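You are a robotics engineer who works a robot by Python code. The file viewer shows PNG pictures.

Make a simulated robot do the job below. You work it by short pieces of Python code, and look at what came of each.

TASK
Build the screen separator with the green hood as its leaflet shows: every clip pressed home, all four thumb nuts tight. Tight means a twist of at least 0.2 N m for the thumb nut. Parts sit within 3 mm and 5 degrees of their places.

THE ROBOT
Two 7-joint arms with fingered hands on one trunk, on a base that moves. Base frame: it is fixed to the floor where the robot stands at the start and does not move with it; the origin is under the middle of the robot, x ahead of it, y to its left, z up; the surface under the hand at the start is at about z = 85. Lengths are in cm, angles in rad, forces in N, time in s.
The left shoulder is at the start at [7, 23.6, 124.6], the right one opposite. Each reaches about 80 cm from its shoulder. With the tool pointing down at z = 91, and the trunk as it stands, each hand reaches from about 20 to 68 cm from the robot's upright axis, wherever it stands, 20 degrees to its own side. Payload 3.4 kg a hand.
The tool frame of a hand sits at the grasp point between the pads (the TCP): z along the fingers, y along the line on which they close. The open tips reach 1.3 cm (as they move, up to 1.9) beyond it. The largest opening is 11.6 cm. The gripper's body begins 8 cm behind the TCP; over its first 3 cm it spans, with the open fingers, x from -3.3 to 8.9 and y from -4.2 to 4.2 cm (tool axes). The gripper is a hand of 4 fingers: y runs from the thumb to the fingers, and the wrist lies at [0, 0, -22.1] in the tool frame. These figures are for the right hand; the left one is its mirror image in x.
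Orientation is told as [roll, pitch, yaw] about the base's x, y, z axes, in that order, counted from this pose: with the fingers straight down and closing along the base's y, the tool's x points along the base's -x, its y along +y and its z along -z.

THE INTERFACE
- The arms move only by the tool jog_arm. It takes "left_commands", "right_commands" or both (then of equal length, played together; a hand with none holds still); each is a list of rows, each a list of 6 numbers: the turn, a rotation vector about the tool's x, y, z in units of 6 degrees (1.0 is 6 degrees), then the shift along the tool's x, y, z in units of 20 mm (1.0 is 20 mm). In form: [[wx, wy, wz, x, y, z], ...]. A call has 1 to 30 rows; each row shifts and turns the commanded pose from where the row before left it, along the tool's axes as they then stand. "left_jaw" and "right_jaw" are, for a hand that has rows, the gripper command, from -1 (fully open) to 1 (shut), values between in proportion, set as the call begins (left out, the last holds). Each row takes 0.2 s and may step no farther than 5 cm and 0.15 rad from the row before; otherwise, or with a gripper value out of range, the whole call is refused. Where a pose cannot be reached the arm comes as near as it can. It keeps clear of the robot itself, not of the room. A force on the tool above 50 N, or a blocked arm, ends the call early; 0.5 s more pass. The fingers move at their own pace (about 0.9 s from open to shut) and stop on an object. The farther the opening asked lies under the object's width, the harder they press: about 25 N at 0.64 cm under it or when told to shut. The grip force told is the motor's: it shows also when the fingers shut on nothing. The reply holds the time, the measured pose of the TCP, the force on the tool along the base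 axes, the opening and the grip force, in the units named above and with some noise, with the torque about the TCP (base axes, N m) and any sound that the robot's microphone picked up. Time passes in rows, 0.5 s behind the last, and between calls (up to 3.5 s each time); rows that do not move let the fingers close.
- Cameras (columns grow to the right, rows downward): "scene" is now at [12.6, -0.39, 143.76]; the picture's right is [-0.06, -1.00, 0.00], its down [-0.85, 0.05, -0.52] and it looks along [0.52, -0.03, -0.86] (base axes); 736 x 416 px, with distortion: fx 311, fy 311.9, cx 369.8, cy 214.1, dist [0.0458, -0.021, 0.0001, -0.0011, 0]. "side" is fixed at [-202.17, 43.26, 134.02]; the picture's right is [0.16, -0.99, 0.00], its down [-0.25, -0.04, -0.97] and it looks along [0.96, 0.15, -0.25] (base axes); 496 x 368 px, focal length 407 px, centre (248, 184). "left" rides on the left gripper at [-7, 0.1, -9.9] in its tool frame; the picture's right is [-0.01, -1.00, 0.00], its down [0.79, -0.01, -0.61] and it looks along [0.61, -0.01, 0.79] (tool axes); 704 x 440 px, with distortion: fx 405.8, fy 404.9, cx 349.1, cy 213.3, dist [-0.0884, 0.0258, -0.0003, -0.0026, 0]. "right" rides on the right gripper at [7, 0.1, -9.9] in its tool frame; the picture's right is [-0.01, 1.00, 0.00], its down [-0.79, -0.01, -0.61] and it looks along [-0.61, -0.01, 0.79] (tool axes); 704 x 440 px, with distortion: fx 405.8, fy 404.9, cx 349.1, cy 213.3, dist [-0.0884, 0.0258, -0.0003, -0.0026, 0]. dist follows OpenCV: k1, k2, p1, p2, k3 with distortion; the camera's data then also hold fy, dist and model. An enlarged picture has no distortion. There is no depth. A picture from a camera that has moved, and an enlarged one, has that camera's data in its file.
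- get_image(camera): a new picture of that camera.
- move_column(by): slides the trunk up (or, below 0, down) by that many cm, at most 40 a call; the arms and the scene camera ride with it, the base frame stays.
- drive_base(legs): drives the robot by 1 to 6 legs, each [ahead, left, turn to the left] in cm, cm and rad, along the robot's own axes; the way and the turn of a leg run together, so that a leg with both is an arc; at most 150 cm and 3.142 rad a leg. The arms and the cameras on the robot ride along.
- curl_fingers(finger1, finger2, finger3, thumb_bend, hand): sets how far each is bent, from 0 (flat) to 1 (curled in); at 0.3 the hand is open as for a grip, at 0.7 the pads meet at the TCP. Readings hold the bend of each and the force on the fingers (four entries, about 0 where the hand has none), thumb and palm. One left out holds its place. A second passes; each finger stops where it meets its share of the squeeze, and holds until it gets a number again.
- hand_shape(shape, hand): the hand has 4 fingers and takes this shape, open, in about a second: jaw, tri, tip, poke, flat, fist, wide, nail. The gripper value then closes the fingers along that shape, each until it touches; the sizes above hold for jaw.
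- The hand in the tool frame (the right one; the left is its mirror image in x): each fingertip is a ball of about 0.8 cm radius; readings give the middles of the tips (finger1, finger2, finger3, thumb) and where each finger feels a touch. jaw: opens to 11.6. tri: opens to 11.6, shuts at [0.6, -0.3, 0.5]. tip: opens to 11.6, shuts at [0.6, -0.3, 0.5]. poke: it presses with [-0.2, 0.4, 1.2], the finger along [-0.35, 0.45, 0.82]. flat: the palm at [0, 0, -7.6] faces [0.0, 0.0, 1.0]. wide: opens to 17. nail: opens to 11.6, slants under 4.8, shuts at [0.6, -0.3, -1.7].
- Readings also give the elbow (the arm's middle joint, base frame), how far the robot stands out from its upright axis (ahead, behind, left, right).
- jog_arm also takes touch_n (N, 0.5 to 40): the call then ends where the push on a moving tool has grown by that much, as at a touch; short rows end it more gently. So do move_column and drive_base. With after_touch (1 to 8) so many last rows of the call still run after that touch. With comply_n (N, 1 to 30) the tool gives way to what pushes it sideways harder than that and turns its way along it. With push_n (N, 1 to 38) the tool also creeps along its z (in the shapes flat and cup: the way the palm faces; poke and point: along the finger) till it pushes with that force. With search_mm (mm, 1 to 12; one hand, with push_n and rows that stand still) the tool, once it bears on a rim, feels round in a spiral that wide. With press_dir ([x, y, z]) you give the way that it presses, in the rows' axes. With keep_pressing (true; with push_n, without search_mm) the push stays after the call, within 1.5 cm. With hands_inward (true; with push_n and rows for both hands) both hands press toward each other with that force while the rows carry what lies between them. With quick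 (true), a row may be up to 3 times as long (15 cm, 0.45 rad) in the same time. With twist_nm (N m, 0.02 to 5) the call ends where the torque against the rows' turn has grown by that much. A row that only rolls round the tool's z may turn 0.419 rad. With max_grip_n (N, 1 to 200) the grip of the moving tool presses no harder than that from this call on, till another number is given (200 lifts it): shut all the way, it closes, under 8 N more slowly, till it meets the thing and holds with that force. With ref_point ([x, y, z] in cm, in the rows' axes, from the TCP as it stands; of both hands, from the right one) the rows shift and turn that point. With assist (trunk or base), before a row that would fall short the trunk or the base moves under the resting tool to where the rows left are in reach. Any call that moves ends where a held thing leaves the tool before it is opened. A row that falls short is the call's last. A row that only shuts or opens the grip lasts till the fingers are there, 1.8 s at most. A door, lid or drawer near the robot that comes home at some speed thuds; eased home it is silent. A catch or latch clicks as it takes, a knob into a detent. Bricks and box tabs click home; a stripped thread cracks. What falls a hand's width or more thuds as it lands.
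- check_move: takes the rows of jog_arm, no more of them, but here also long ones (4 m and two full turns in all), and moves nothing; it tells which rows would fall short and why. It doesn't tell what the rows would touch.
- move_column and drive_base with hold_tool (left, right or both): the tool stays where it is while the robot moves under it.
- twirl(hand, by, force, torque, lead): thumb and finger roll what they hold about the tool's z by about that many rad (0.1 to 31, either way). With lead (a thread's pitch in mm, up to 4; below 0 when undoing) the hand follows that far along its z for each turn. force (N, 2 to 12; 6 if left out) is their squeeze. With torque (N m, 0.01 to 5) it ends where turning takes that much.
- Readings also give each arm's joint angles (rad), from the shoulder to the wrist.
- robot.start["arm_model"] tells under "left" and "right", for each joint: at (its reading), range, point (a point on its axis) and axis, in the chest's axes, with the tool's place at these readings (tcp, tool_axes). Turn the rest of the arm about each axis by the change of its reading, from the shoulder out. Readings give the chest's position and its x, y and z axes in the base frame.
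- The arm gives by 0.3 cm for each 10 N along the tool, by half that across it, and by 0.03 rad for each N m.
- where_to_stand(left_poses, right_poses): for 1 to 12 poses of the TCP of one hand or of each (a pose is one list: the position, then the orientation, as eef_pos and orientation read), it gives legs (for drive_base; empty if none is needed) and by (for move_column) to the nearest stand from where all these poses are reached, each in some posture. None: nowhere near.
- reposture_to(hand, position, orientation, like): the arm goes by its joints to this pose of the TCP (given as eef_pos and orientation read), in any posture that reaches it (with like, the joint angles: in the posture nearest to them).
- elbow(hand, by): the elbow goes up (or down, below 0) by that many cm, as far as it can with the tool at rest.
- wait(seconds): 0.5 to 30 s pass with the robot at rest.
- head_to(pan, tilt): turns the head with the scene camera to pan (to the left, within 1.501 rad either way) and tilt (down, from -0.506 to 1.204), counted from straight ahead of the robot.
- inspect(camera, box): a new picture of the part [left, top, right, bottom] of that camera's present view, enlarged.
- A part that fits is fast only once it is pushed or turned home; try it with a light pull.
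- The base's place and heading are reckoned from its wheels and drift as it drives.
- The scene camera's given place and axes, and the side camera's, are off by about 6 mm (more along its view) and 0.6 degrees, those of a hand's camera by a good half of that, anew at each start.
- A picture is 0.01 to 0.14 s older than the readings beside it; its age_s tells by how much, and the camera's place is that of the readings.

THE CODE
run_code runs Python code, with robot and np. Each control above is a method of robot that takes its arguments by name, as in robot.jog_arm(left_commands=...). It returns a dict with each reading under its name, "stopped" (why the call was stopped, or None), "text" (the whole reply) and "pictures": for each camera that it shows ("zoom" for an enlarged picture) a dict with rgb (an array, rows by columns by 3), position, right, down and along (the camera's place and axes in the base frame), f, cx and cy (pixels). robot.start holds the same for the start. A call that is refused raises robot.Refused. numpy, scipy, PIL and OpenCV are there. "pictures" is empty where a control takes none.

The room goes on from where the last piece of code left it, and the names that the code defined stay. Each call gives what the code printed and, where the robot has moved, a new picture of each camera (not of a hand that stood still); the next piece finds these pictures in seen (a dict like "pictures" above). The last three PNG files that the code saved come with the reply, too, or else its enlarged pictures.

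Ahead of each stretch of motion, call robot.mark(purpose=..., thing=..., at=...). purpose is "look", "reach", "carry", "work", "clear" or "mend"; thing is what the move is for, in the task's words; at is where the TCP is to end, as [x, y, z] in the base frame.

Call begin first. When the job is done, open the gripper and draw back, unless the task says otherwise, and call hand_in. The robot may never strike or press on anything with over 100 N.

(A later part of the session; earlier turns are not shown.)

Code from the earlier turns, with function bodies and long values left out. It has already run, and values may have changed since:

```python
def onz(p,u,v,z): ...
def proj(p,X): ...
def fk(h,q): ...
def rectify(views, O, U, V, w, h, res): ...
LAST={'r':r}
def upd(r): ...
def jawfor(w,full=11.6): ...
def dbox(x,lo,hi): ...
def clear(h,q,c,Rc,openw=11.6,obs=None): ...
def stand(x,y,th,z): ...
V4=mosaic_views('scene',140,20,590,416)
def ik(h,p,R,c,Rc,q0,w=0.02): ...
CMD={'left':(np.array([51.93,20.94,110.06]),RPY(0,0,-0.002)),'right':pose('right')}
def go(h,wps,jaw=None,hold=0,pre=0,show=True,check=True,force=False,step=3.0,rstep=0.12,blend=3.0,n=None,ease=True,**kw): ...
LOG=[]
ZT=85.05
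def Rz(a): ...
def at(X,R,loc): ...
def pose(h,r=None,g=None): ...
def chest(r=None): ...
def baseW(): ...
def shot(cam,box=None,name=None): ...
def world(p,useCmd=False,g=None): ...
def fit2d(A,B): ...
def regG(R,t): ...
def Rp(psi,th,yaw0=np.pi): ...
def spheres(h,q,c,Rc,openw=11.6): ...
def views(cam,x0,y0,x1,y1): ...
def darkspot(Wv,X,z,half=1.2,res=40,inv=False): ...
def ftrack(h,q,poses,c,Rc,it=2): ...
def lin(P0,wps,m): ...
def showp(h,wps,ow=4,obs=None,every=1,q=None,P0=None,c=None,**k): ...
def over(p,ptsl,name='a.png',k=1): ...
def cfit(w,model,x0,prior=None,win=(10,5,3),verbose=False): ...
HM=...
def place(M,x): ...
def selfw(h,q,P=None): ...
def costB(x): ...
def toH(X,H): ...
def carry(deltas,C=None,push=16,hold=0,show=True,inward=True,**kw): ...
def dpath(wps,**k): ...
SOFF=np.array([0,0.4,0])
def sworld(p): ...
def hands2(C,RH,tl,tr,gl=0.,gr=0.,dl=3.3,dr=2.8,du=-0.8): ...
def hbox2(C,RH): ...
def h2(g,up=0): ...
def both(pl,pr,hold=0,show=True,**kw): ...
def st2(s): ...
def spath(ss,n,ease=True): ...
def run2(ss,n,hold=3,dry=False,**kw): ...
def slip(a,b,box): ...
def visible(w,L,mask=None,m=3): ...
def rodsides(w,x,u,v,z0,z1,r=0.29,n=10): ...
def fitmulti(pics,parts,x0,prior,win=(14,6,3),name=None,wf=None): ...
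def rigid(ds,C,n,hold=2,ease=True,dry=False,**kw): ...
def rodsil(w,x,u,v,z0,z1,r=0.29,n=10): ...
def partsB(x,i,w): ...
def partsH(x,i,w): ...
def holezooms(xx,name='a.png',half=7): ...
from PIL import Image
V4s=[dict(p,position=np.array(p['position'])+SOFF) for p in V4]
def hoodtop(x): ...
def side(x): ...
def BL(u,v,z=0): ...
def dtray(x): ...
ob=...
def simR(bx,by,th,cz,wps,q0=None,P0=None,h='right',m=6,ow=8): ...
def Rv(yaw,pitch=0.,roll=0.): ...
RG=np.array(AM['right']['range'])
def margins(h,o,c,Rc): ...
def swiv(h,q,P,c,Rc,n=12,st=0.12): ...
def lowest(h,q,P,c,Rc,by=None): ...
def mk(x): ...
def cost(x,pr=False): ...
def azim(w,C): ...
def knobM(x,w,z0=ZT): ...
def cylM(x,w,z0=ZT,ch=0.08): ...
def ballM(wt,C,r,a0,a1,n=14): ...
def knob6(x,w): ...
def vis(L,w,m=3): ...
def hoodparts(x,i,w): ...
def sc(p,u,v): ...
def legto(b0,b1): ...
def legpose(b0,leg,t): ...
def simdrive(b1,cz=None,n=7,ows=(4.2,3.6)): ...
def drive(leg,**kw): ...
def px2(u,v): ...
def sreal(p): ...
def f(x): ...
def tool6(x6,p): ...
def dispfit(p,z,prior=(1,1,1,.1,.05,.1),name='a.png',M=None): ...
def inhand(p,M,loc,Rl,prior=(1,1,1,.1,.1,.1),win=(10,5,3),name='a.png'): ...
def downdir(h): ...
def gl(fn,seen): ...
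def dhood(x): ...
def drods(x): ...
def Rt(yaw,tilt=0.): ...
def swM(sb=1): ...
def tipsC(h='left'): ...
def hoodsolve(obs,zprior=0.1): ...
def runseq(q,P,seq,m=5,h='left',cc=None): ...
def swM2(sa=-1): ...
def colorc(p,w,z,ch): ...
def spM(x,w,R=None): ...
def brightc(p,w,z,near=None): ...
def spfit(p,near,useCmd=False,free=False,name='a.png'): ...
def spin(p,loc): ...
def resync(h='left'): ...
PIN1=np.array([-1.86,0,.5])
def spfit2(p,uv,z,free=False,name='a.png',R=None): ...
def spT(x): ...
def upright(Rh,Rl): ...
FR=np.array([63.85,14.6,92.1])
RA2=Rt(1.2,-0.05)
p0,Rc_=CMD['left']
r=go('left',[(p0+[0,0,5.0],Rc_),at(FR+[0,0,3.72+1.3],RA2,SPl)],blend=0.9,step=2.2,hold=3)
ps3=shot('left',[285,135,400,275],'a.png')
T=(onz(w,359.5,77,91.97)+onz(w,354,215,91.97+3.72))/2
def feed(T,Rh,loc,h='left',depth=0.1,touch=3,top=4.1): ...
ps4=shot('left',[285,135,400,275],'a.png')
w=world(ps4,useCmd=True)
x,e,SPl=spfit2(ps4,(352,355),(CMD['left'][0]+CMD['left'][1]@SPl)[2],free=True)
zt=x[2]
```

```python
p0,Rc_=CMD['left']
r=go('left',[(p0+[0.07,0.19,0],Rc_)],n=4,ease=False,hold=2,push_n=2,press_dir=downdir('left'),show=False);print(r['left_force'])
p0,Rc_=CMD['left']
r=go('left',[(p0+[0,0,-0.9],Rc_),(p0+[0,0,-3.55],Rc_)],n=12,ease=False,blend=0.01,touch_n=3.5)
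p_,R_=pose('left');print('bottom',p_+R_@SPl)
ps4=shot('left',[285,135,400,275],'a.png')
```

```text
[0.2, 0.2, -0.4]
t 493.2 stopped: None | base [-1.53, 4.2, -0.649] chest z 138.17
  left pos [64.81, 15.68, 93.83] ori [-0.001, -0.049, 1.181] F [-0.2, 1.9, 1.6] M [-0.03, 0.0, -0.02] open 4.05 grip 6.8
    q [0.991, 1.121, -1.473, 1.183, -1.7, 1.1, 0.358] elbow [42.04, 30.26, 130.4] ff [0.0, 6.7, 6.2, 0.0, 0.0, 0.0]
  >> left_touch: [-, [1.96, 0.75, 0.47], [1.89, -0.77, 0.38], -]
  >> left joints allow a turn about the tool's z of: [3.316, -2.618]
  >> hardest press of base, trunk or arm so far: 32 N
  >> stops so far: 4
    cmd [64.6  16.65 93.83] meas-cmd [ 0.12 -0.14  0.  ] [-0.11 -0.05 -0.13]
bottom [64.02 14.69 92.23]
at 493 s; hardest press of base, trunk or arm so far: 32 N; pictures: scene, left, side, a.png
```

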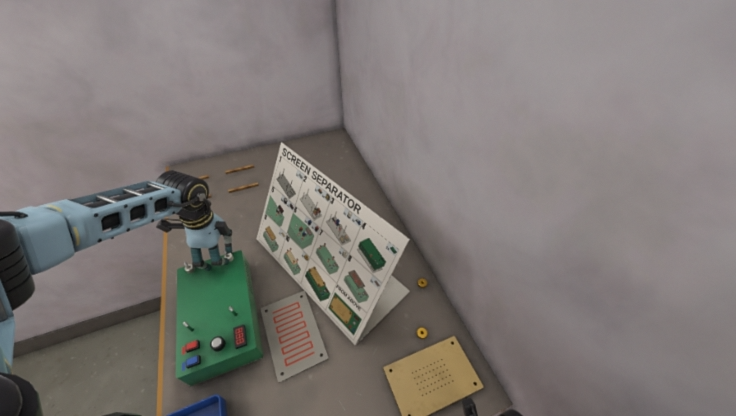

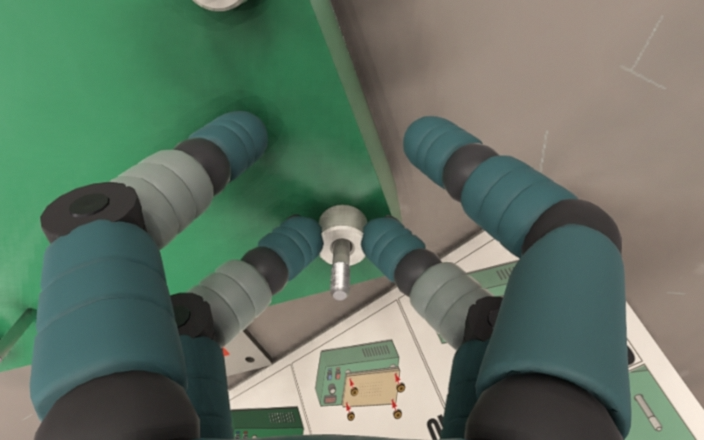

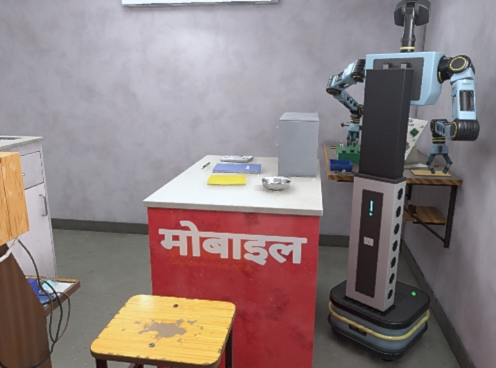

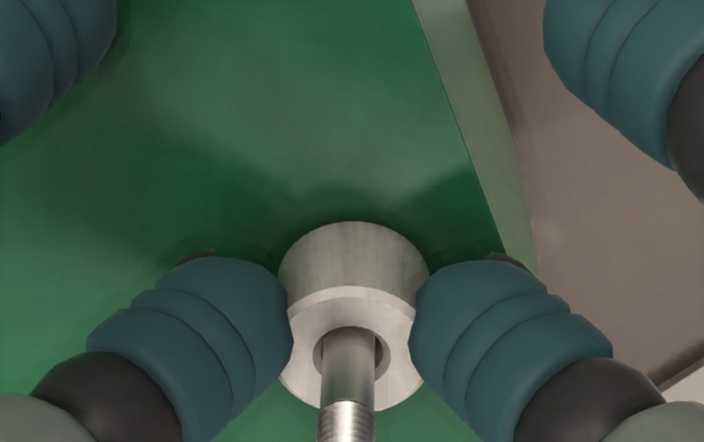

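```python
SC=np.array([17.0,24.7,ZT]);print([onz(dict(p,position=np.array(p['position'])+SOFF),*proj(dict(p,position=np.array(p['position'])+SOFF),SC)[0],ZT)[:2] for p in V4[:1]])
im=rectify(V4s,[24,34,ZT+1.0],[0,-1,0],[-1,0,0],18,13,40);Image.fromarray(np.clip(im*1.3,0,255).astype(np.uint8)).save('a.png')
o3={k:ob[k] for k in('rods','tray','hood','box','counter')}
p0,Rc_=CMD['left'];RC=Rt(0.15,0.2)
W1=[(p0+[0,0,5.6],Rc_),(np.array([48,19,100.]),Rv(0.7)),(np.array([30,22,96.]),Rt(0.3,0.1)),at(SC+[-0.3,0,6.2],RC,PIN1)]
q=showp('left',W1+[at(SC+[0,0,1.05],RC,PIN1)],ow=2.6,every=2,obs=o3,blend=1.6,step=3.8,rstep=0.14);print(selfw('left',q))
NL=np.array([48.5,23.65,92.2]);RN_=Rt(-0.7,0.2)
q=showp('left',[at(SC+[-0.3,0,6.8],RC,PIN1),(np.array([33,23,98.]),Rt(-0.3,0.2)),at(NL+[0,0,5.3],RN_,PIN1),at(NL+[0,0,1.05],RN_,PIN1)],ow=2,every=2,obs=o3,blend=1.6,step=3.8,q=q,P0=at(SC+[0,0,1.05],RC,PIN1))
```

```text
[array([17. , 24.7])]
0 [64.6 16.7 95.9] [ 1.02  1.15 -1.46  1.22 -1.7   1.15  0.36] el [ 42.  31. 131.] self 24.5 rods:0.9tip tray:25.4knu hood:2.5tip box:29.5upp counter:42.6upp
2 [60.8 17.2 99.6] [ 1.05  1.33 -1.46  1.53 -1.72  1.19  0.37] el [ 40.  35. 134.] self 26.1 rods:2.7tip tray:23.7j2 hood:6.2tip box:29.0upp counter:42.8upp
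4 [53.4 18.2 99.8] [ 0.99  1.54 -1.5   1.87 -1.77  1.11  0.32] el [ 37.  39. 136.] self 27.3 rods:4.2tip tray:17.3tip hood:6.5tip box:28.4upp counter:42.9upp
6 [46.1 19.3 99.6] [ 0.93  1.7  -1.56  2.14 -1.86  1.01  0.25] el [ 34.  42. 138.] self 23.6 rods:3.1tip tray:11.6tip hood:6.3tip box:28.0upp counter:36.3knu
8 [38.9 20.5 98. ] [ 0.85  1.79 -1.66  2.32 -2.01  0.9   0.22] el [ 32.  43. 140.] self 18.3 rods:6.8j2 tray:7.4tip hood:4.6tip box:27.8upp counter:29.5knu
10 [31.8 21.7 96.4] [ 0.74  1.82 -1.79  2.44 -2.25  0.79  0.24] el [ 31.  43. 141.] self 13.8 rods:11.2cam tray:5.5tip hood:5.8tip box:27.8upp counter:22.9knu
12 [24.6 22.9 94.6] [ 0.65  1.77 -1.97  2.49 -2.58  0.73  0.4 ] el [ 32.  43. 140.] self 11.0 rods:15.2cam tray:3.6tip hood:11.4cam box:23.6knu counter:16.6knu
14 [17.5 24.  92.8] [ 0.58  1.63 -2.16  2.47 -2.95  0.73  0.64] el [ 33.  42. 137.] self 9.2 rods:20.5cam tray:1.7tip hood:14.3cam box:17.6knu counter:11.1knu
16 [15.2 24.4 88.3] [ 0.54  1.42 -2.21  2.3  -3.09  0.71  0.83] el [ 35.  40. 132.] self 11.1 rods:21.9cam tray:1.4j2 hood:14.1cam box:15.7knu counter:9.3knu
17 [15.3 24.4 87. ] [ 0.53  1.37 -2.2   2.25 -3.09  0.7   0.86] el [ 35.  39. 131.] self 12.1 rods:21.8cam tray:0.8knu hood:13.7cam box:15.9knu counter:9.3knu
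(np.float64(13.291389855882809), np.float64(17.118358113936917), np.float64(35.749507905720506))
0 [15.2 24.4 89. ] [ 0.54  1.44 -2.22  2.33 -3.09  0.72  0.81] el [ 35.  40. 132.] self 10.6 rods:22.0cam tray:1.5j2 hood:14.4cam box:15.8knu counter:9.4knu
2 [18.5 24.2 93.7] [ 0.64  1.7  -2.15  2.5  -2.8   0.74  0.39] el [ 33.  42. 138.] self 9.4 rods:19.5cam tray:2.6tip hood:13.8cam box:18.6knu counter:12.1knu
4 [25.6 23.6 95.8] [ 0.7   1.81 -1.9   2.48 -2.32  0.81 -0.16] el [ 31.  43. 141.] self 11.8 rods:14.0cam tray:4.7tip hood:11.2cam box:25.4knu counter:18.2j2
6 [32.7 23.1 97.8] [ 0.77  1.82 -1.69  2.39 -1.98  0.95 -0.58] el [ 32.  43. 141.] self 16.1 rods:10.7cam tray:6.7tip hood:6.1tip box:27.8upp counter:24.6tip
8 [40.  23.9 98.2] [ 0.82  1.75 -1.58  2.18 -1.8   1.06 -0.96] el [ 33.  42. 140.] self 22.2 rods:5.2tip tray:8.0tip hood:4.5tip box:27.9upp counter:30.9tip
10 [46.8 24.7 97.8] [ 0.86  1.64 -1.52  1.94 -1.72  1.14 -1.29] el [ 35.  41. 138.] self 27.1 rods:0.8tip tray:11.1tip hood:4.2tip box:28.1upp counter:36.3tip
12 [47.2 24.8 94.1] [ 0.82  1.55 -1.56  1.84 -1.75  1.06 -1.3 ] el [ 36.  40. 136.] self 27.4 rods:0.7tip tray:9.3tip hood:0.5tip box:28.1upp counter:36.4tip
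at 493 s; hardest press of base, trunk or arm so far: 32 N; pictures: a.png
```

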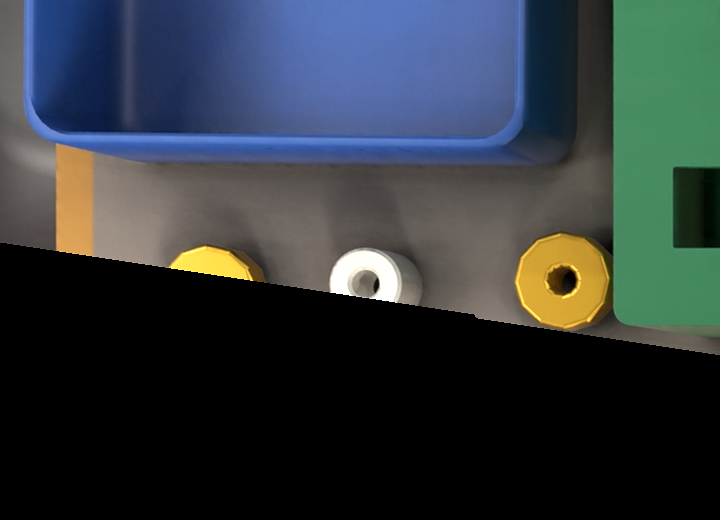

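```python
qR=np.array(LAST['r']['right_joint angles']);SD=np.array([55.24,-29.17,ZT]);PINR=np.array([-1.9,0,.5])
ob['table']=lambda x:dbox(x,[12.1,-34,80],[120,33,85.05])
oD={k:ob[k] for k in('wall','leaf','table')}
def simD(b,th=1.15,psi=-0.42,pr=True):
    c,Rc=stand(*b);p,R,_=fk('right',qR);P0=(c+Rc@p,Rc@R)
    W=[(np.array([12,-13,max(93,P0[0][2])]),Rp(0.1,0.15)),(np.array([24,-18.5,94.]),Rp(-0.25,0.6)),(np.array([31,-21.3,93.8]),Rp(-0.36,0.9)),(np.array([40,-24,91.5]),Rp(psi,th-0.05)),at(SD+[-2.5,1.1,3.2],Rp(psi,th),PINR),at(SD+[0,0,0.95],Rp(psi,th),PINR)]
    print(b,P0[0]);o=ftrack('right',qR,lin(P0,W,4),c,Rc,3)
    for i in range(len(W)):
        z=o[4*i:4*i+4];Q=np.array([x[0] for x in z]);cl=[clear('right',x[0],c,Rc,2.8,oD) for x in z]
        print('   ',i,z[-1][0],z[-1][1].round(),np.min([selfw('right',x[0]) for x in z],0).round(1),'lim',round(min((Q-RG[:,0]).min(),(RG[:,1]-Q).min()),2),' '.join(f"{k}:{min(x[k] for x in cl)[0]}{min(x[k] for x in cl)[1][:3]}" for k in oD))
    return o[-1][0],W
for b in((-7.5,6.9,-0.23,138),(-7.5,6.9,-0.23,133),(-9,7.5,-0.15,135)): qD,WD_=simD(b)
```

```text
(-7.5, 6.9, -0.23, 138) [  6.67 -12.72  90.46]
    0 [-0.57  0.38 -0.45  2.34  0.   -1.52  1.82] [-20. -24. 115.] [ 2.8  6.2 14.9] lim 0.17 wall:3.2elb leaf:18.6cam table:5.1tip
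    1 [-0.51  0.25 -0.34  2.19 -0.23 -1.09  2.08] [-18. -21. 113.] [ 3.3  4.9 12.7] lim 0.19 wall:3.5elb leaf:10.1tip table:6.4tip
    2 [-0.42  0.12 -0.31  1.95 -0.55 -0.75  2.28] [-15. -18. 112.] [6.5 2.8 9.7] lim 0.37 wall:6.3elb leaf:5.6j2 table:6.2tip
    3 [-0.15 -0.08 -0.18  1.5  -0.98 -0.44  2.58] [ -7. -15. 111.] [ 8.2 -0.2  8.8] lim 0.32 wall:5.4knu leaf:2.9knu table:3.8tip
    4 [ 0.45 -0.1  -0.11  0.67 -1.6  -0.32  3.28] [  8. -18. 115.] [ 9.2 -0.8 11.6] lim -0.28 wall:1.2knu leaf:-0.1wri table:2.4tip
    5 [ 0.78 -0.07 -0.51  0.1  -1.86 -0.41  4.03] [ 18. -20. 125.] [14.7  1.1 24.7] lim -1.03 wall:-2.2knu leaf:-0.0wri table:1.5tip
(-7.5, 6.9, -0.23, 133) [  6.67 -12.72  85.46]
    0 [-0.56  0.36 -0.45  2.49  0.01 -1.69  1.81] [-20. -23. 110.] [-0.3  6.2 14.9] lim 0.02 wall:3.5elb leaf:18.6cam table:1.8tip
    1 [-0.49  0.26 -0.34  2.35 -0.21 -1.26  2.04] [-18. -22. 108.] [ 0.3  5.1 13. ] lim 0.03 wall:3.7elb leaf:10.1tip table:6.4tip
    2 [-0.41  0.18 -0.33  2.13 -0.48 -0.91  2.23] [-15. -20. 107.] [ 3.7  3.6 11. ] lim 0.21 wall:5.8elb leaf:5.6j2 table:6.2tip
    3 [-0.17  0.03 -0.27  1.7  -0.78 -0.62  2.45] [ -8. -17. 106.] [ 6.6  1.3 10.5] lim 0.43 wall:5.4knu leaf:2.9knu table:3.8tip
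    4 [ 0.33 -0.06 -0.17  1.03 -0.96 -0.41  2.65] [  5. -18. 108.] [ 8.6  0.2 12.6] lim 0.35 wall:1.2knu leaf:-0.1wri table:2.4tip
    5 [ 0.53 -0.07 -0.16  0.66 -1.35 -0.33  3.09] [ 10. -19. 111.] [12.7  0.2 21.3] lim -0.09 wall:0.1knu leaf:-0.0wri table:0.2tip
(-9, 7.5, -0.15, 135) [  6.7  -10.92  87.46]
    0 [-0.61  0.38 -0.36  2.45  0.05 -1.6   1.85] [-20. -24. 112.] [ 1.7  6.3 15. ] lim 0.06 wall:2.7elb leaf:18.6cam table:3.0tip
    1 [-0.54  0.27 -0.26  2.3  -0.19 -1.18  2.08] [-18. -22. 111.] [ 2.3  5.2 13.2] lim 0.08 wall:3.0elb leaf:10.1tip table:6.4tip
    2 [-0.44  0.16 -0.24  2.07 -0.49 -0.84  2.26] [-15. -19. 109.] [ 5.4  3.5 10.7] lim 0.26 wall:5.7elb leaf:5.6j2 table:6.2tip
    3 [-0.18  0.01 -0.16  1.64 -0.82 -0.55  2.49] [ -8. -16. 108.] [ 7.9  1.2 10. ] lim 0.41 wall:5.4knu leaf:2.9knu table:3.8tip
    4 [ 0.35 -0.05 -0.04  0.94 -1.12 -0.34  2.77] [  6. -17. 110.] [ 9.3  0.6 12.5] lim 0.23 wall:1.2knu leaf:-0.1wri table:2.4tip
    5 [ 0.61  0.   -0.18  0.46 -1.63 -0.33  3.47] [ 12. -19. 114.] [13.7  0.8 22.2] lim -0.47 wall:0.1knu leaf:-0.0wri table:0.2tip
at 493 s; hardest press of base, trunk or arm so far: 32 N; pictures: none, as the robot has not moved
```

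```python
for b in((-2,6.9,-0.2,128),):
    c,Rc=stand(*b)
    for th in(1.1,1.2,1.27):
        for psi in(-0.3,-0.35,-0.4):
            P=at(SD+[0,0,0.95],Rp(psi,th),PINR);q,e=ik('right',*P,c,Rc,np.array([0.3,0.05,-0.2,1.2,-0.7,-0.6,2.4]),w=0.01)
            S=spheres('right',q,c,Rc,(0.3,2.3))
            print(th,psi,q,{k:min((round(float(f(x)-rad),1),n) for x,rad,n in S) for k,f in oD.items()},'block',[round(x[2]-rad-ZT,1) for x,rad,n in S if n=='block'],'wrist',[x.round(1) for x,rad,n in S if n=='wrist'])
idx=[i for i,p in enumerate(LOG) if p['cam']=='right' and 224<p['r']['time']<230]
for i in idx: print(i,LOG[i]['r']['time'],LOG[i]['cmd']['right'][0],LOG[i]['cmd']['right'][1][:,2],LOG[i]['r']['right_joint angles'],LOG[i]['r']['right_force'])
Image.fromarray(np.hstack([LOG[105]['rgb'],LOG[107]['rgb']])).save('a.png')
```

```text
1.1 -0.3 [ 0.19  0.22 -0.3   1.4  -0.38 -0.54  2.3 ] {'wall': (0.1, 'knuckle'), 'leaf': (2.6, 'wrist'), 'table': (0.2, 'tip')} block [np.float64(2.7)] wrist [array([ 36.8, -23.5,  98. ])]
1.1 -0.35 [ 0.19  0.16 -0.26  1.39 -0.46 -0.56  2.33] {'wall': (0.3, 'knuckle'), 'leaf': (1.8, 'wrist'), 'table': (0.2, 'tip')} block [np.float64(2.7)] wrist [array([ 37.1, -22.5,  98. ])]
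1.1 -0.4 [ 0.19  0.1  -0.23  1.38 -0.55 -0.59  2.36] {'wall': (0.5, 'knuckle'), 'leaf': (0.9, 'wrist'), 'table': (0.2, 'tip')} block [np.float64(2.7)] wrist [array([ 37.5, -21.6,  98. ])]
1.2 -0.3 [ 0.15  0.16 -0.24  1.37 -0.59 -0.4   2.42] {'wall': (0.2, 'knuckle'), 'leaf': (3.3, 'wrist'), 'table': (0.2, 'tip')} block [np.float64(1.5)] wrist [array([ 35.7, -23.1,  96. ])]
1.2 -0.35 [ 0.14  0.1  -0.2   1.36 -0.69 -0.43  2.45] {'wall': (0.5, 'knuckle'), 'leaf': (2.4, 'wrist'), 'table': (0.2, 'tip')} block [np.float64(1.5)] wrist [array([ 36.1, -22.2,  96. ])]
1.2 -0.4 [ 0.15  0.04 -0.17  1.35 -0.78 -0.45  2.5 ] {'wall': (0.7, 'knuckle'), 'leaf': (1.5, 'wrist'), 'table': (0.2, 'tip')} block [np.float64(1.5)] wrist [array([ 36.4, -21.2,  96. ])]
1.27 -0.3 [ 0.12  0.07 -0.14  1.34 -0.79 -0.28  2.49] {'wall': (0.3, 'knuckle'), 'leaf': (3.9, 'wrist'), 'table': (0.2, 'tip')} block [np.float64(0.7)] wrist [array([ 35.1, -22.9,  94.5])]
1.27 -0.35 [ 0.12  0.01 -0.1   1.33 -0.9  -0.3   2.54] {'wall': (0.5, 'knuckle'), 'leaf': (2.9, 'wrist'), 'table': (0.2, 'tip')} block [np.float64(0.7)] wrist [array([ 35.5, -21.9,  94.5])]
1.27 -0.4 [ 0.13 -0.01 -0.12  1.32 -1.02 -0.35  2.67] {'wall': (0.8, 'knuckle'), 'leaf': (2.0, 'wrist'), 'table': (0.2, 'tip')} block [np.float64(0.7)] wrist [array([ 35.8, -21. ,  94.5])]
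105 225.1 [ 46.15 -26.71  90.73] [ 0.85 -0.38 -0.36] [0.024, 0.115, -0.314, 1.585, -0.763, -0.614, 2.55] [0.6, -0.1, -0.3]
106 225.1 [ 46.15 -26.71  90.73] [ 0.85 -0.38 -0.36] [0.024, 0.115, -0.314, 1.585, -0.763, -0.614, 2.55] [0.6, -0.1, -0.3]
107 227.9 [ 50.77 -28.54  89.33] [ 0.85 -0.38 -0.36] [0.199, 0.082, -0.297, 1.325, -0.799, -0.529, 2.611] [0.4, 0.7, -0.5]
108 228.8 [ 50.77 -28.54  89.33] [ 0.85 -0.38 -0.36] [0.201, 0.084, -0.297, 1.325, -0.796, -0.529, 2.609] [0.5, 0.2, 0.1]
at 493 s; hardest press of base, trunk or arm so far: 32 N; pictures: a.png
```

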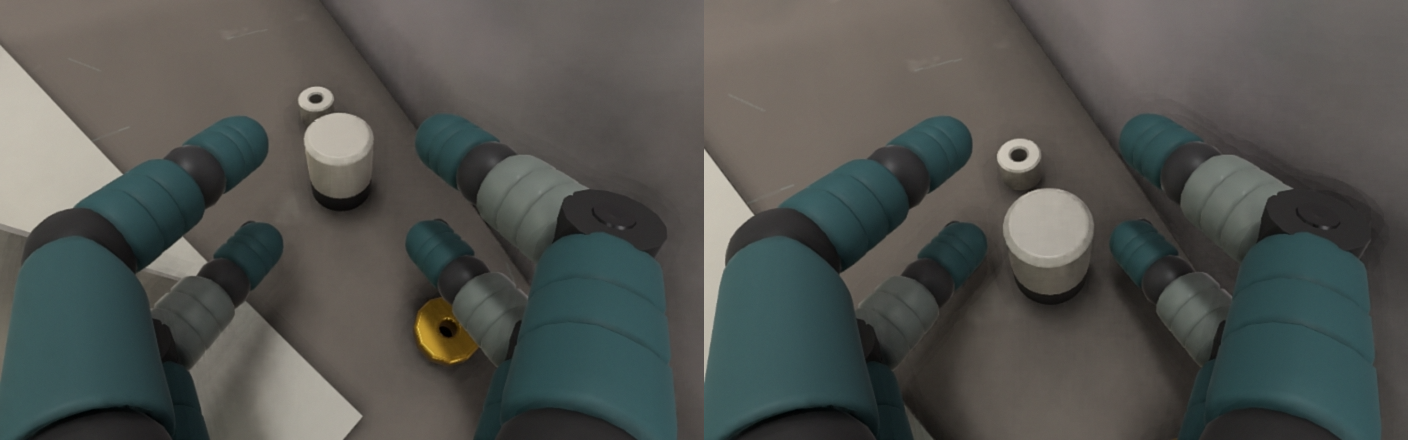

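```python
def runobs(h,q,P,seq,cc,obs,ow=2.6,m=4):
    c,Rc=cc
    if P is None: p,R,_=fk(h,q);P=(c+Rc@p,Rc@R);print('   start',P[0])
    o=ftrack(h,q,lin(P,seq,m),c,Rc,3)
    for i in range(len(seq)):
        z=o[m*i:m*i+m];Q=np.array([x[0] for x in z]);cl=[clear(h,x[0],c,Rc,ow,obs) for x in z]
        print('   ',i,z[-1][0],z[-1][1].round(),np.min([selfw(h,x[0]) for x in z],0).round(1),'lim',round(min((Q-RG[:,0]).min(),(RG[:,1]-Q).min()),2),'j6',np.abs(Q[:,5]).min().round(2),' '.join(f"{k}:{min(x[k] for x in cl)[0]}{min(x[k] for x in cl)[1][:3]}" for k in obs if min(x[k] for x in cl)[0]<5))
    return o[-1][0]
oA={k:ob[k] for k in('wall','leaf','table','hood','rods','knob','tray','box','counter')}
qL=np.array(LAST['r']['left_joint angles']);NR=np.array([48.4,14.85,92.2])
qL2=runobs('left',qL,CMD['left'],[(p0+[0,0,5.6],Rc_),(np.array([45,10,100.]),Rv(0.5)),(np.array([27.5,12,97.]),Rt(-0.25,0.1))],chest(),oA)
RDs=Rp(-0.38,1.17)
for b in((-5,7,-0.2),(-7,7.5,-0.15)):
    print(b,'left');cc=stand(*b,138.2)
    q=runobs('left',qL2,None,[at(SC+[-0.3,0,6.2],RC,PIN1),at(SC+[0,0,1.05],RC,PIN1),at(SC+[-0.3,0,6.8],RC,PIN1),(np.array([33,23,98.]),Rt(-0.3,0.2)),at(NL+[0,0,5.3],RN_,PIN1),at(NL+[0,0,1.05],RN_,PIN1),at(NL+[0,0,6],RN_,PIN1),(np.array([36,26,101.]),Rv(0))],cc,oA)
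    print('right');Mo=(np.array([31,-21.3,93.8]),Rp(-0.3,0.85))
    q=runobs('right',qR,None,[(np.array([14,-13,92]),Rp(0.1,0.15)),(np.array([24,-18.5,93.]),Rp(-0.2,0.55)),Mo],cc,oA)
    for cz in(135.5,133,130): q=ftrack('right',q,[Mo],*stand(*b,cz),it=4)[0][0]
    RP2=Rp(0.6,1.17)
    q=runobs('right',q,Mo,[(np.array([40,-24,91.5]),RDs),at(SD+[-2.5,1.1,3.0],RDs,PINR),at(SD+[0,0,0.95],RDs,PINR),at(SD+[-4,1.6,3.0],RDs,PINR),(np.array([40,-24,91.5]),RDs),(np.array([31,-20,94.]),Rp(-0.25,1.1)),(np.array([31,-5,98.]),Rp(0.2,1.1)),at(NR+[-4,-3,6],RP2,PINR),at(NR+[0,0,5.3],RP2,PINR),at(NR+[0,0,1.5],RP2,PINR)],stand(*b,130),oA,ow=(1,2.3))
```

```text
0 [ 1.08  1.21 -1.44  1.31 -1.7   1.22  0.38] [ 41.  32. 133.] [28.1 15.5 37.8] lim 0.78 j6 1.13 hood:1.9tip rods:0.9tip
    1 [ 1.    1.42 -1.53  2.14 -1.94  1.19  0.36] [ 38.  37. 134.] [20.4 16.7 37.4] lim 0.37 j6 1.18 rods:2.6tip
    2 [ 0.81  1.4  -1.75  2.5  -2.34  1.17  0.07] [ 38.  38. 133.] [ 6.3 17.2 36.9] lim 0.01 j6 1.15 
(-5, 7, -0.2) left
   start [17.99 26.18 97.02]
    0 [ 0.73  1.23 -1.81  2.34 -2.36  1.1   0.08] [ 18.  52. 129.] [ 6.4 16.2 36.4] lim 0.05 j6 1.1 tray:2.6tip
    1 [ 0.67  1.12 -1.83  2.15 -2.39  1.    0.07] [ 19.  50. 126.] [ 8.5 15.3 35.7] lim 0.22 j6 1.0 table:0.3tip tray:0.8knu
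    2 [ 0.74  1.24 -1.8   2.36 -2.35  1.11  0.08] [ 18.  52. 129.] [ 7.2 15.6 35.9] lim 0.15 j6 1.03 table:1.7tip tray:1.4j2
    3 [ 1.08  1.04 -1.62  1.98 -1.84  1.37 -0.7 ] [ 25.  47. 130.] [ 9.9 14.7 37. ] lim 0.21 j6 1.18 tray:2.9tip
    4 [ 1.2   0.77 -1.59  1.38 -1.76  1.44 -1.44] [ 29.  41. 130.] [20.9 12.6 38.1] lim 0.56 j6 1.4 hood:4.5tip rods:1.6tip knob:3.4tip
    5 [ 1.13  0.71 -1.62  1.26 -1.78  1.36 -1.47] [ 29.  40. 129.] [22.9 11.9 37.5] lim 0.58 j6 1.36 hood:0.5tip rods:1.0tip knob:2.5j2
    6 [ 1.21  0.78 -1.59  1.39 -1.75  1.46 -1.43] [ 29.  42. 131.] [23.1 12.1 37.7] lim 0.55 j6 1.38 hood:1.7tip rods:1.0tip knob:3.2j2
    7 [ 1.11  1.24 -1.58  2.12 -1.94  1.28 -0.43] [ 21.  51. 133.] [19.3 13.7 38. ] lim 0.4 j6 1.28 rods:3.0tip
right
   start [  9.76 -12.18  90.66]
    0 [-0.62  0.4  -0.43  2.33  0.   -1.46  1.85] [-18. -24. 116.] [ 3.6  6.3 15. ] lim 0.19 j6 1.46 wall:2.5elb table:4.4tip
    1 [-0.6   0.31 -0.3   2.23 -0.17 -1.06  2.06] [-17. -23. 115.] [ 4.1  5.9 14.3] lim 0.19 j6 1.06 wall:2.7elb
    2 [-0.52  0.19 -0.26  2.05 -0.43 -0.75  2.21] [-15. -20. 113.] [ 6.6  4.  11.2] lim 0.32 j6 0.75 wall:4.9elb
    0 [-0.33  0.03 -0.2   1.89 -0.77 -0.54  2.38] [ -9. -17. 103.] [5.5 1.4 8.3] lim 0.28 j6 0.54 leaf:3.5knu table:3.7tip
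    1 [ 0.16  0.02 -0.16  1.35 -0.69 -0.47  2.39] [  4. -19. 103.] [ 8.2  1.3 10.3] lim 0.42 j6 0.47 wall:1.5knu leaf:0.9wri table:2.2tip
    2 [ 0.28 -0.02 -0.1   1.12 -0.82 -0.36  2.48] [  7. -19. 105.] [10.9  0.8 18.1] lim 0.38 j6 0.36 wall:0.4knu leaf:0.9wri table:0.2tip
    3 [ 0.1   0.02 -0.17  1.42 -0.69 -0.48  2.38] [  2. -19. 103.] [10.   1.  16.3] lim 0.39 j6 0.39 wall:0.8knu leaf:1.2wri table:0.7tip
    4 [-0.33  0.02 -0.2   1.89 -0.77 -0.54  2.37] [ -9. -16. 103.] [7.6 1.4 8.2] lim 0.43 j6 0.51 wall:2.9knu leaf:3.0fla table:2.6tip
    5 [-0.67  0.19 -0.27  2.25 -0.65 -0.59  2.29] [-18. -19. 107.] [4.9 2.1 8.5] lim 0.26 j6 0.56 leaf:3.3knu table:4.4tip
    6 [-0.5   0.36 -0.62  2.34 -0.45 -0.7   2.04] [-15. -23. 106.] [ 1.5  4.7 12.2] lim 0.17 j6 0.6 wall:3.5elb leaf:3.8tip
    7 [ 0.25  0.08 -0.9   1.74  0.04 -0.67  1.79] [  5. -19. 104.] [ 3.2  1.3 14.3] lim 0.28 j6 0.67 wall:4.2elb rods:4.7tip
    8 [ 0.36 -0.06 -0.9   1.49  0.04 -0.6   1.79] [  9. -16. 105.] [ 6.7 -0.9 18.7] lim 0.34 j6 0.6 hood:4.7tip rods:1.5tip knob:4.2j2
    9 [ 0.34 -0.07 -0.91  1.38  0.02 -0.48  1.8 ] [  8. -16. 105.] [ 7.9 -1.1 18.8] lim 0.33 j6 0.48 hood:0.9tip rods:0.8tip knob:1.2j2
(-7, 7.5, -0.15) left
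   start [15.   27.8  97.02]
    0 [ 0.78  1.15 -1.76  2.27 -2.26  1.15  0.  ] [ 16.  52. 128.] [ 6.8 15.6 36.5] lim 0.07 j6 1.15 tray:2.6tip
    1 [ 0.72  1.05 -1.79  2.09 -2.3   1.05 -0.02] [ 17.  50. 126.] [10.1 14.7 35.7] lim 0.28 j6 1.05 table:0.3tip tray:0.8knu
    2 [ 0.79  1.16 -1.76  2.29 -2.25  1.16  0.  ] [ 16.  52. 128.] [ 8.9 15.  35.9] lim 0.22 j6 1.08 table:1.7tip tray:1.4j2
    3 [ 1.11  0.91 -1.61  1.84 -1.81  1.41 -0.76] [ 23.  47. 130.] [11.9 13.7 37. ] lim 0.3 j6 1.22 tray:2.9tip
    4 [ 1.22  0.61 -1.59  1.17 -1.75  1.46 -1.53] [ 28.  39. 130.] [21.5 11.1 37.7] lim 0.55 j6 1.43 hood:4.5tip rods:1.6tip knob:3.4tip
    5 [ 1.15  0.54 -1.61  1.04 -1.77  1.38 -1.57] [ 27.  38. 128.] [22.6 10.3 36.8] lim 0.57 j6 1.38 hood:0.5tip rods:1.0tip knob:2.5j2
    6 [ 1.23  0.62 -1.59  1.19 -1.74  1.47 -1.52] [ 28.  40. 130.] [22.8 10.5 37.1] lim 0.53 j6 1.4 hood:1.7tip rods:1.0tip knob:3.2j2
    7 [ 1.14  1.1  -1.56  1.99 -1.91  1.31 -0.48] [ 20.  50. 132.] [20.5 12.5 38.2] lim 0.52 j6 1.31 rods:3.0tip
right
   start [  8.7  -10.92  90.66]
    0 [-0.61  0.39 -0.38  2.31  0.04 -1.46  1.85] [-18. -24. 116.] [ 3.9  6.3 15. ] lim 0.2 j6 1.46 wall:2.6elb table:4.5tip
    1 [-0.58  0.3  -0.24  2.21 -0.14 -1.07  2.05] [-17. -23. 115.] [ 4.7  5.8 14. ] lim 0.21 j6 1.07 wall:2.7elb
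    2 [-0.5   0.18 -0.21  2.03 -0.4  -0.76  2.2 ] [-15. -20. 113.] [ 7.3  4.  11.1] lim 0.34 j6 0.76 
    0 [-0.3   0.03 -0.15  1.87 -0.74 -0.54  2.37] [ -9. -17. 103.] [6.  1.5 8.8] lim 0.3 j6 0.54 leaf:3.5knu table:3.7tip
    1 [ 0.2   0.04 -0.11  1.31 -0.68 -0.46  2.39] [  4. -19. 104.] [ 8.6  1.7 11. ] lim 0.44 j6 0.46 wall:1.5knu leaf:0.9wri table:2.2tip
    2 [ 0.32 -0.   -0.04  1.06 -0.83 -0.34  2.49] [  7. -18. 105.] [11.7  1.2 19.2] lim 0.4 j6 0.34 wall:0.4knu leaf:0.9wri table:0.2tip
    3 [ 0.13  0.04 -0.11  1.38 -0.68 -0.47  2.38] [  2. -19. 103.] [10.7  1.3 17.3] lim 0.41 j6 0.38 wall:0.8knu leaf:1.2wri table:0.7tip
    4 [-0.3   0.02 -0.15  1.87 -0.74 -0.54  2.37] [ -9. -16. 103.] [8.  1.5 8.7] lim 0.42 j6 0.51 wall:2.9knu leaf:3.0fla table:2.6tip
    5 [-0.64  0.17 -0.22  2.24 -0.62 -0.6   2.28] [-18. -19. 107.] [5.5 2.1 8.7] lim 0.27 j6 0.57 leaf:3.3knu table:4.4tip
    6 [-0.49  0.35 -0.56  2.33 -0.41 -0.7   2.04] [-15. -23. 106.] [ 1.9  4.5 11.9] lim 0.18 j6 0.61 wall:3.5elb leaf:3.8tip
    7 [ 0.27  0.11 -0.85  1.73  0.07 -0.66  1.8 ] [  5. -19. 104.] [ 3.6  1.9 14.7] lim 0.29 j6 0.66 wall:4.1elb rods:4.7tip
    8 [ 0.39 -0.02 -0.86  1.47  0.07 -0.59  1.79] [  9. -16. 105.] [ 7.3 -0.2 19.9] lim 0.38 j6 0.59 hood:4.7tip rods:1.5tip knob:4.2j2
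    9 [ 0.37 -0.04 -0.86  1.36  0.05 -0.47  1.79] [  8. -16. 105.] [ 8.7 -0.5 20. ] lim 0.36 j6 0.47 hood:0.9tip rods:0.8tip knob:1.2j2
at 493 s; hardest press of base, trunk or arm so far: 32 N; pictures: none, as the robot has not moved
```

```python
robot.mark(purpose='clear',thing='white spacer',at=[float(v) for v in p0+[0,0,5.6]])
r=upd(robot.curl_fingers(finger2=0.57,finger3=0.57,hand='left'));print(r['left_finger forces'],r['left_fingertips'])
assert max(r['left_finger forces'])<0.6
robot.mark(purpose='reach',thing='white spacer',at=[30,11,96.])
r=go('left',[(p0+[0,0,5.6],Rc_),(np.array([45,10,100.]),Rv(0.5)),(np.array([30,11,96.]),Rt(-0.3,0.15))],blend=1.4,step=3.8,rstep=0.14)
leg=simdrive((-7,7.5,-0.15),ows=(4,3.6))
```

```text
[0.1, 0.1, 0.0, 0.0, 0.0, 0.0] [[-1.94, 3.07, 0.44], [1.88, 2.85, 0.4], [1.93, -2.78, 0.32], [-1.87, -2.62, 0.43]]
t 497.9 stopped: None | base [-1.53, 4.2, -0.649] chest z 138.25
  left pos [30.05, 10.69, 96.09] ori [0.004, 0.151, -0.316] F [-0.2, -0.4, 0.3] M [0.01, 0.02, 0.01] open 4.25 grip 0.0
    q [0.841, 1.349, -1.71, 2.382, -2.192, 1.162, -0.08] elbow [38.92, 35.98, 132.42] ff [0.1, 0.0, 0.0, 0.0, 0.1, 0.0]
  >> left joints allow a turn about the tool's z of: [2.967, -3.142]
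  >> hardest press of base, trunk or arm so far: 32 N
  >> stops so far: 4
    cmd [30. 11. 96.] meas-cmd [ 0.06 -0.08  0.09] [ 0.23 -0.01  0.05]
leg [-6.62  1.23  0.48]
[-1.41  3.88 -0.63]  | left [29.8 10.8 96. ]  | right [  4.  -19.7  90.5] bench:6.2tip table:6.6tip
[-2.21  4.66 -0.55]  | left [28.3 14.  96. ] tray:5.4tip | right [  5.1 -18.4  90.5] wall:6.6elb bench:5.5tip table:5.9tip
[-3.07  5.38 -0.47]  | left [26.6 17.2 96. ] tray:4.9tip | right [  6.1 -17.   90.5] wall:5.8elb bench:4.9tip table:5.4tip
[-3.98  6.03 -0.39]  | left [24.7 20.2 96. ] tray:4.9tip | right [  6.9 -15.6  90.5] wall:5.2elb bench:4.5tip table:5.0tip
[-4.95  6.6  -0.31]  | left [22.5 23.  96. ] tray:4.9tip | right [  7.7 -14.1  90.5] wall:4.6elb bench:4.1tip table:4.6tip
[-5.96  7.09 -0.23]  | left [20.1 25.6 96. ] tray:4.9tip | right [  8.3 -12.5  90.5] wall:4.2elb bench:3.8tip gold:6.5tip table:4.4tip
[-7.    7.5  -0.15]  | left [17.5 28.1 96. ] tray:4.9tip | right [  8.8 -10.9  90.5] wall:3.9elb bench:3.6tip gold:6.0tip table:4.2tip
at 498 s; hardest press of base, trunk or arm so far: 32 N; pictures: scene, left, side
```

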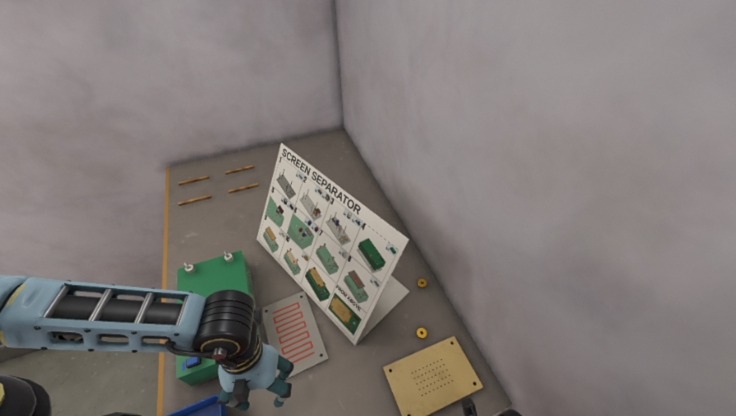

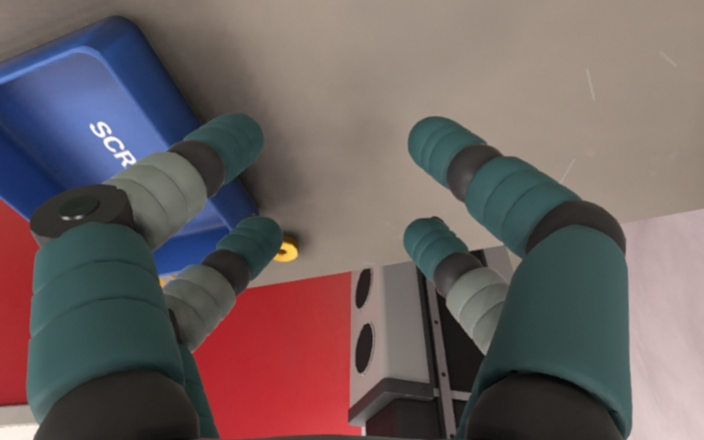

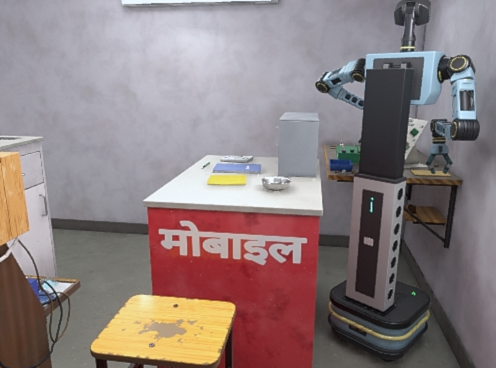

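```python
robot.mark(purpose='reach',thing='white spacer',at=[17.5,28.1,96.])
r=drive(leg)
S9=views('scene',250,220,600,416);W9=[world(p) for p in S9]
im=rectify([sworld(p) for p in S9],[70,36,ZT+.6],[0,-1,0],[-1,0,0],72,58,14);Image.fromarray(np.clip(im*1.3,0,255).astype(np.uint8)).save('a.png')
```

```text
t 499.8 stopped: None | base [-6.86, 8.18, -0.161] chest z 138.36
  left pos [17.94, 28.63, 95.88] ori [0.005, 0.149, 0.172] F [-0.6, -0.8, -0.2] M [-0.01, 0.01, 0.02] open 4.25 grip 0.1
    q [0.84, 1.346, -1.71, 2.381, -2.192, 1.162, -0.079] elbow [14.04, 55.33, 132.07] ff [0.1, 0.0, 0.0, 0.0, 0.0, 0.1]
  right pos [8.67, -10.19, 90.49] ori [0.089, -0.159, -2.836] F [0.1, 0.8, 0.5] M [0.01, 0.0, 0.01] open 3.53 grip 0.2
    q [-0.483, 0.344, -0.59, 2.199, -0.068, -1.784, 1.761] elbow [-15.02, -21.77, 114.16] ff [0.0, 0.0, 0.1, 0.1, 0.1, 0.1]
  >> hardest press of base, trunk or arm so far: 32 N
  >> stops so far: 4
[-6.8   7.76 -0.14] {'left': array([17.52, 28.72, 95.88]), 'right': array([  9.05, -10.35,  90.57])}
at 500 s; hardest press of base, trunk or arm so far: 32 N; pictures: scene, right, left, side, a.png
```

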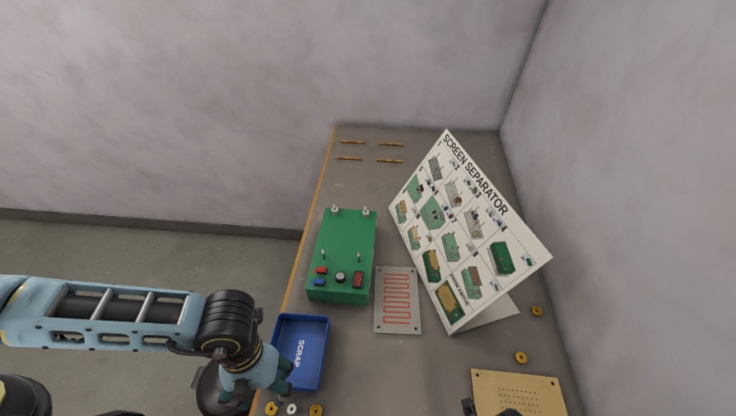

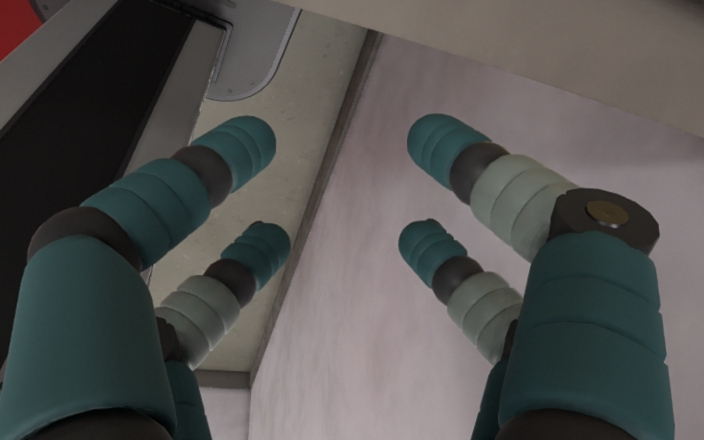

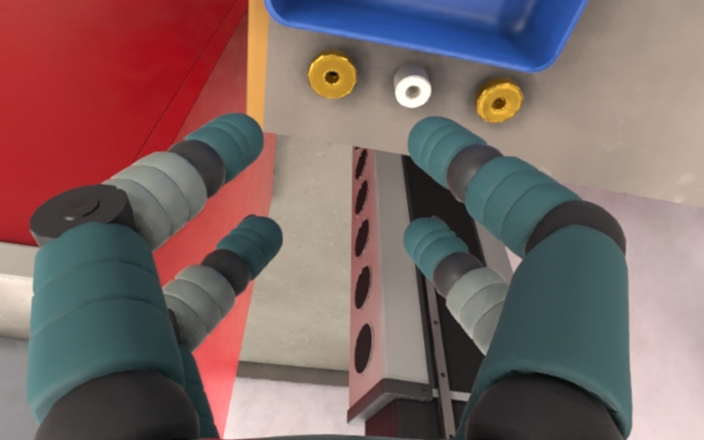

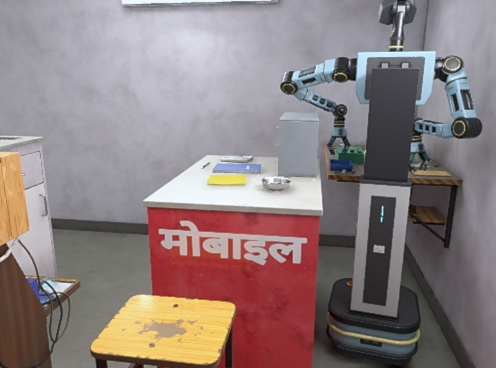

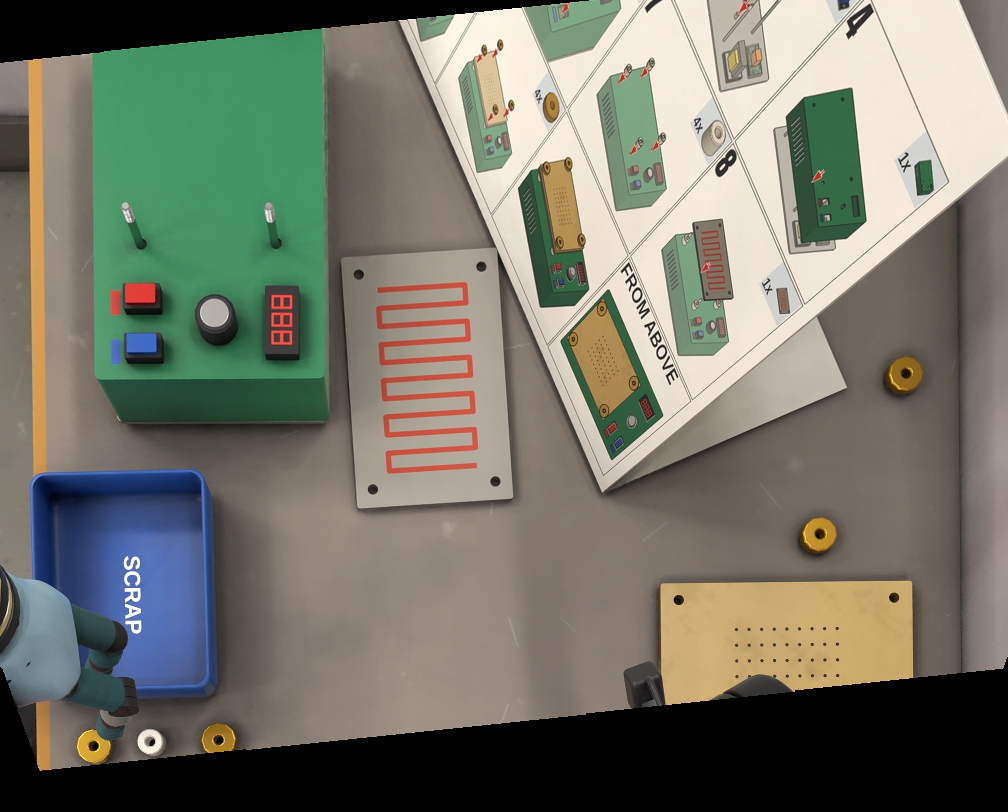

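```python
Ws=[sworld(p) for p in S9]
g1=[darkspot(Ws,g,85.7,half=0.8)[0] for g in((27.1,-12.45),(27.3,-27.85))]
ph=shot('scene',[300,240,380,305]);w=sworld(ph)
x,e,n=cfit(w,lambda x:place(HM[:5],np.r_[x[:3],0,0,x[3]]),[48.4,19.8,92.02,0.0],prior=np.array([1,1,.01,.05]),win=(14,6,3));print(g1,x,e)
over(ph,[proj(w,L) for L in place(HM[:5],np.r_[x[:3],0,0,x[3]])],'b.png')
A=np.array(g1+[x[:3]+Rz(x[3])@[0,4.4,0],x[:3]+Rz(x[3])@[0,-4.4,0]]);Bm=np.array([[26.61,-12.95,85.7],[26.58,-28.33,85.7],[48.37,23.81,92.02],[48.27,15.01,92.02]])
o=fit2d(A,Bm);R_,t_=o[0],o[1];print(np.arctan2(R_[1,0],R_[0,0]),t_,(A@R_.T+t_-Bm).round(2))
regG(R_,t_);print(baseW(),CMD['left'][0])
ps1=shot('left',[295,30,535,140],'a.png')
```

```text
[array([ 27.13, -12.47,  85.7 ]), array([ 27.3 , -27.84,  85.7 ])] [48.54 20.   92.02  0.01] 0.14
-0.009231149005104118 [-0.42 -0.19  0.  ] [[-0.01  0.04  0.  ]
 [ 0.04  0.05  0.  ]
 [-0.06 -0.05  0.  ]
 [ 0.02 -0.05  0.  ]]
[-7.15  7.64 -0.15] [17.37 28.37 95.88]
at 500 s; hardest press of base, trunk or arm so far: 32 N; pictures: b.png, a.png
```

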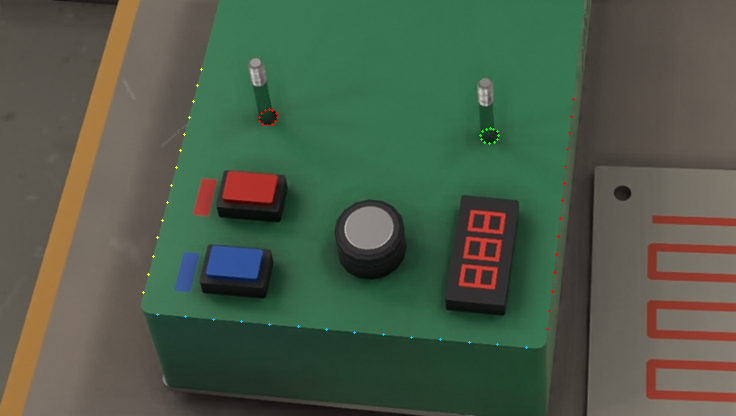

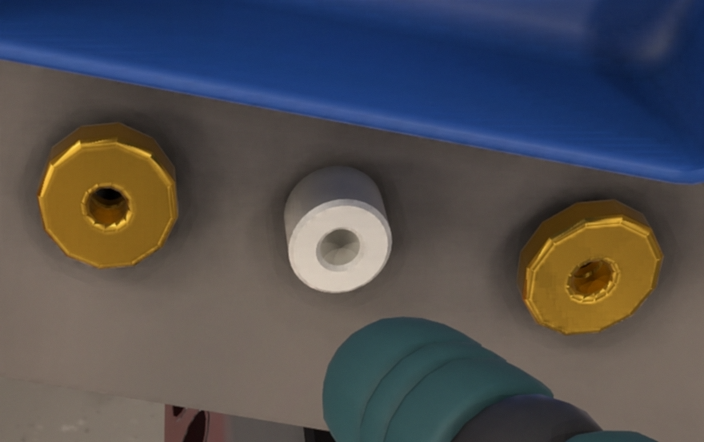

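```python
x,e,_=spfit2(ps1,(340,249),ZT+0.05);print(x,e);w=world(ps1,useCmd=True)
NUT1=onz(w,107,206,ZT+.75);NUT2=onz(w,593,279,ZT+.75);print(NUT1,NUT2,'tray rim',onz(w,350,125,89.5),'edge',onz(w,200,404,ZT))
SC=np.array([x[0],x[1],ZT]);RC=Rt(0.1,0.1)
r=go('left',[at(SC+[-0.3,0,5.5],RC,PIN1),at(SC+[0,0,2.9],RC,PIN1)],jaw=jawfor(2.5),blend=1,step=2.0,hold=2)
ps2=shot('left',[255,50,435,190],'a.png')
```

```text
[16.49 24.85 85.14  0.   -0.  ] 0.21
[16.18 28.91 85.8 ] [16.47 19.98 85.8 ] tray rim [19.82 26.06 89.5 ] edge [11.82 26.29 85.05]
t 502.2 stopped: None | base [-6.85, 8.18, -0.161] chest z 138.26
  left pos [15.18, 25.12, 88.69] ori [-0.003, 0.1, 0.096] F [-1.0, -0.8, 0.9] M [-0.03, -0.01, 0.02] open 2.49 grip 0.1
    q [0.684, 1.087, -1.791, 2.208, -2.485, 1.11, 0.066] elbow [16.33, 51.97, 126.16] ff [0.0, 0.0, 0.0, 0.1, 0.0, 0.1]
  >> left_mean force: [0.1, 0.19, -0.24]
  >> right_mean force: [-0.08, -0.01, -0.22]
  >> left joints allow a turn about the tool's z of: [3.491, -3.142]
  >> hardest press of base, trunk or arm so far: 32 N
  >> stops so far: 4
    cmd [14.7  24.67 88.63] meas-cmd [0.05 0.09 0.06] [-0.17 -0.02  0.26]
at 502 s; hardest press of base, trunk or arm so far: 32 N; pictures: scene, left, side, a.png
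```

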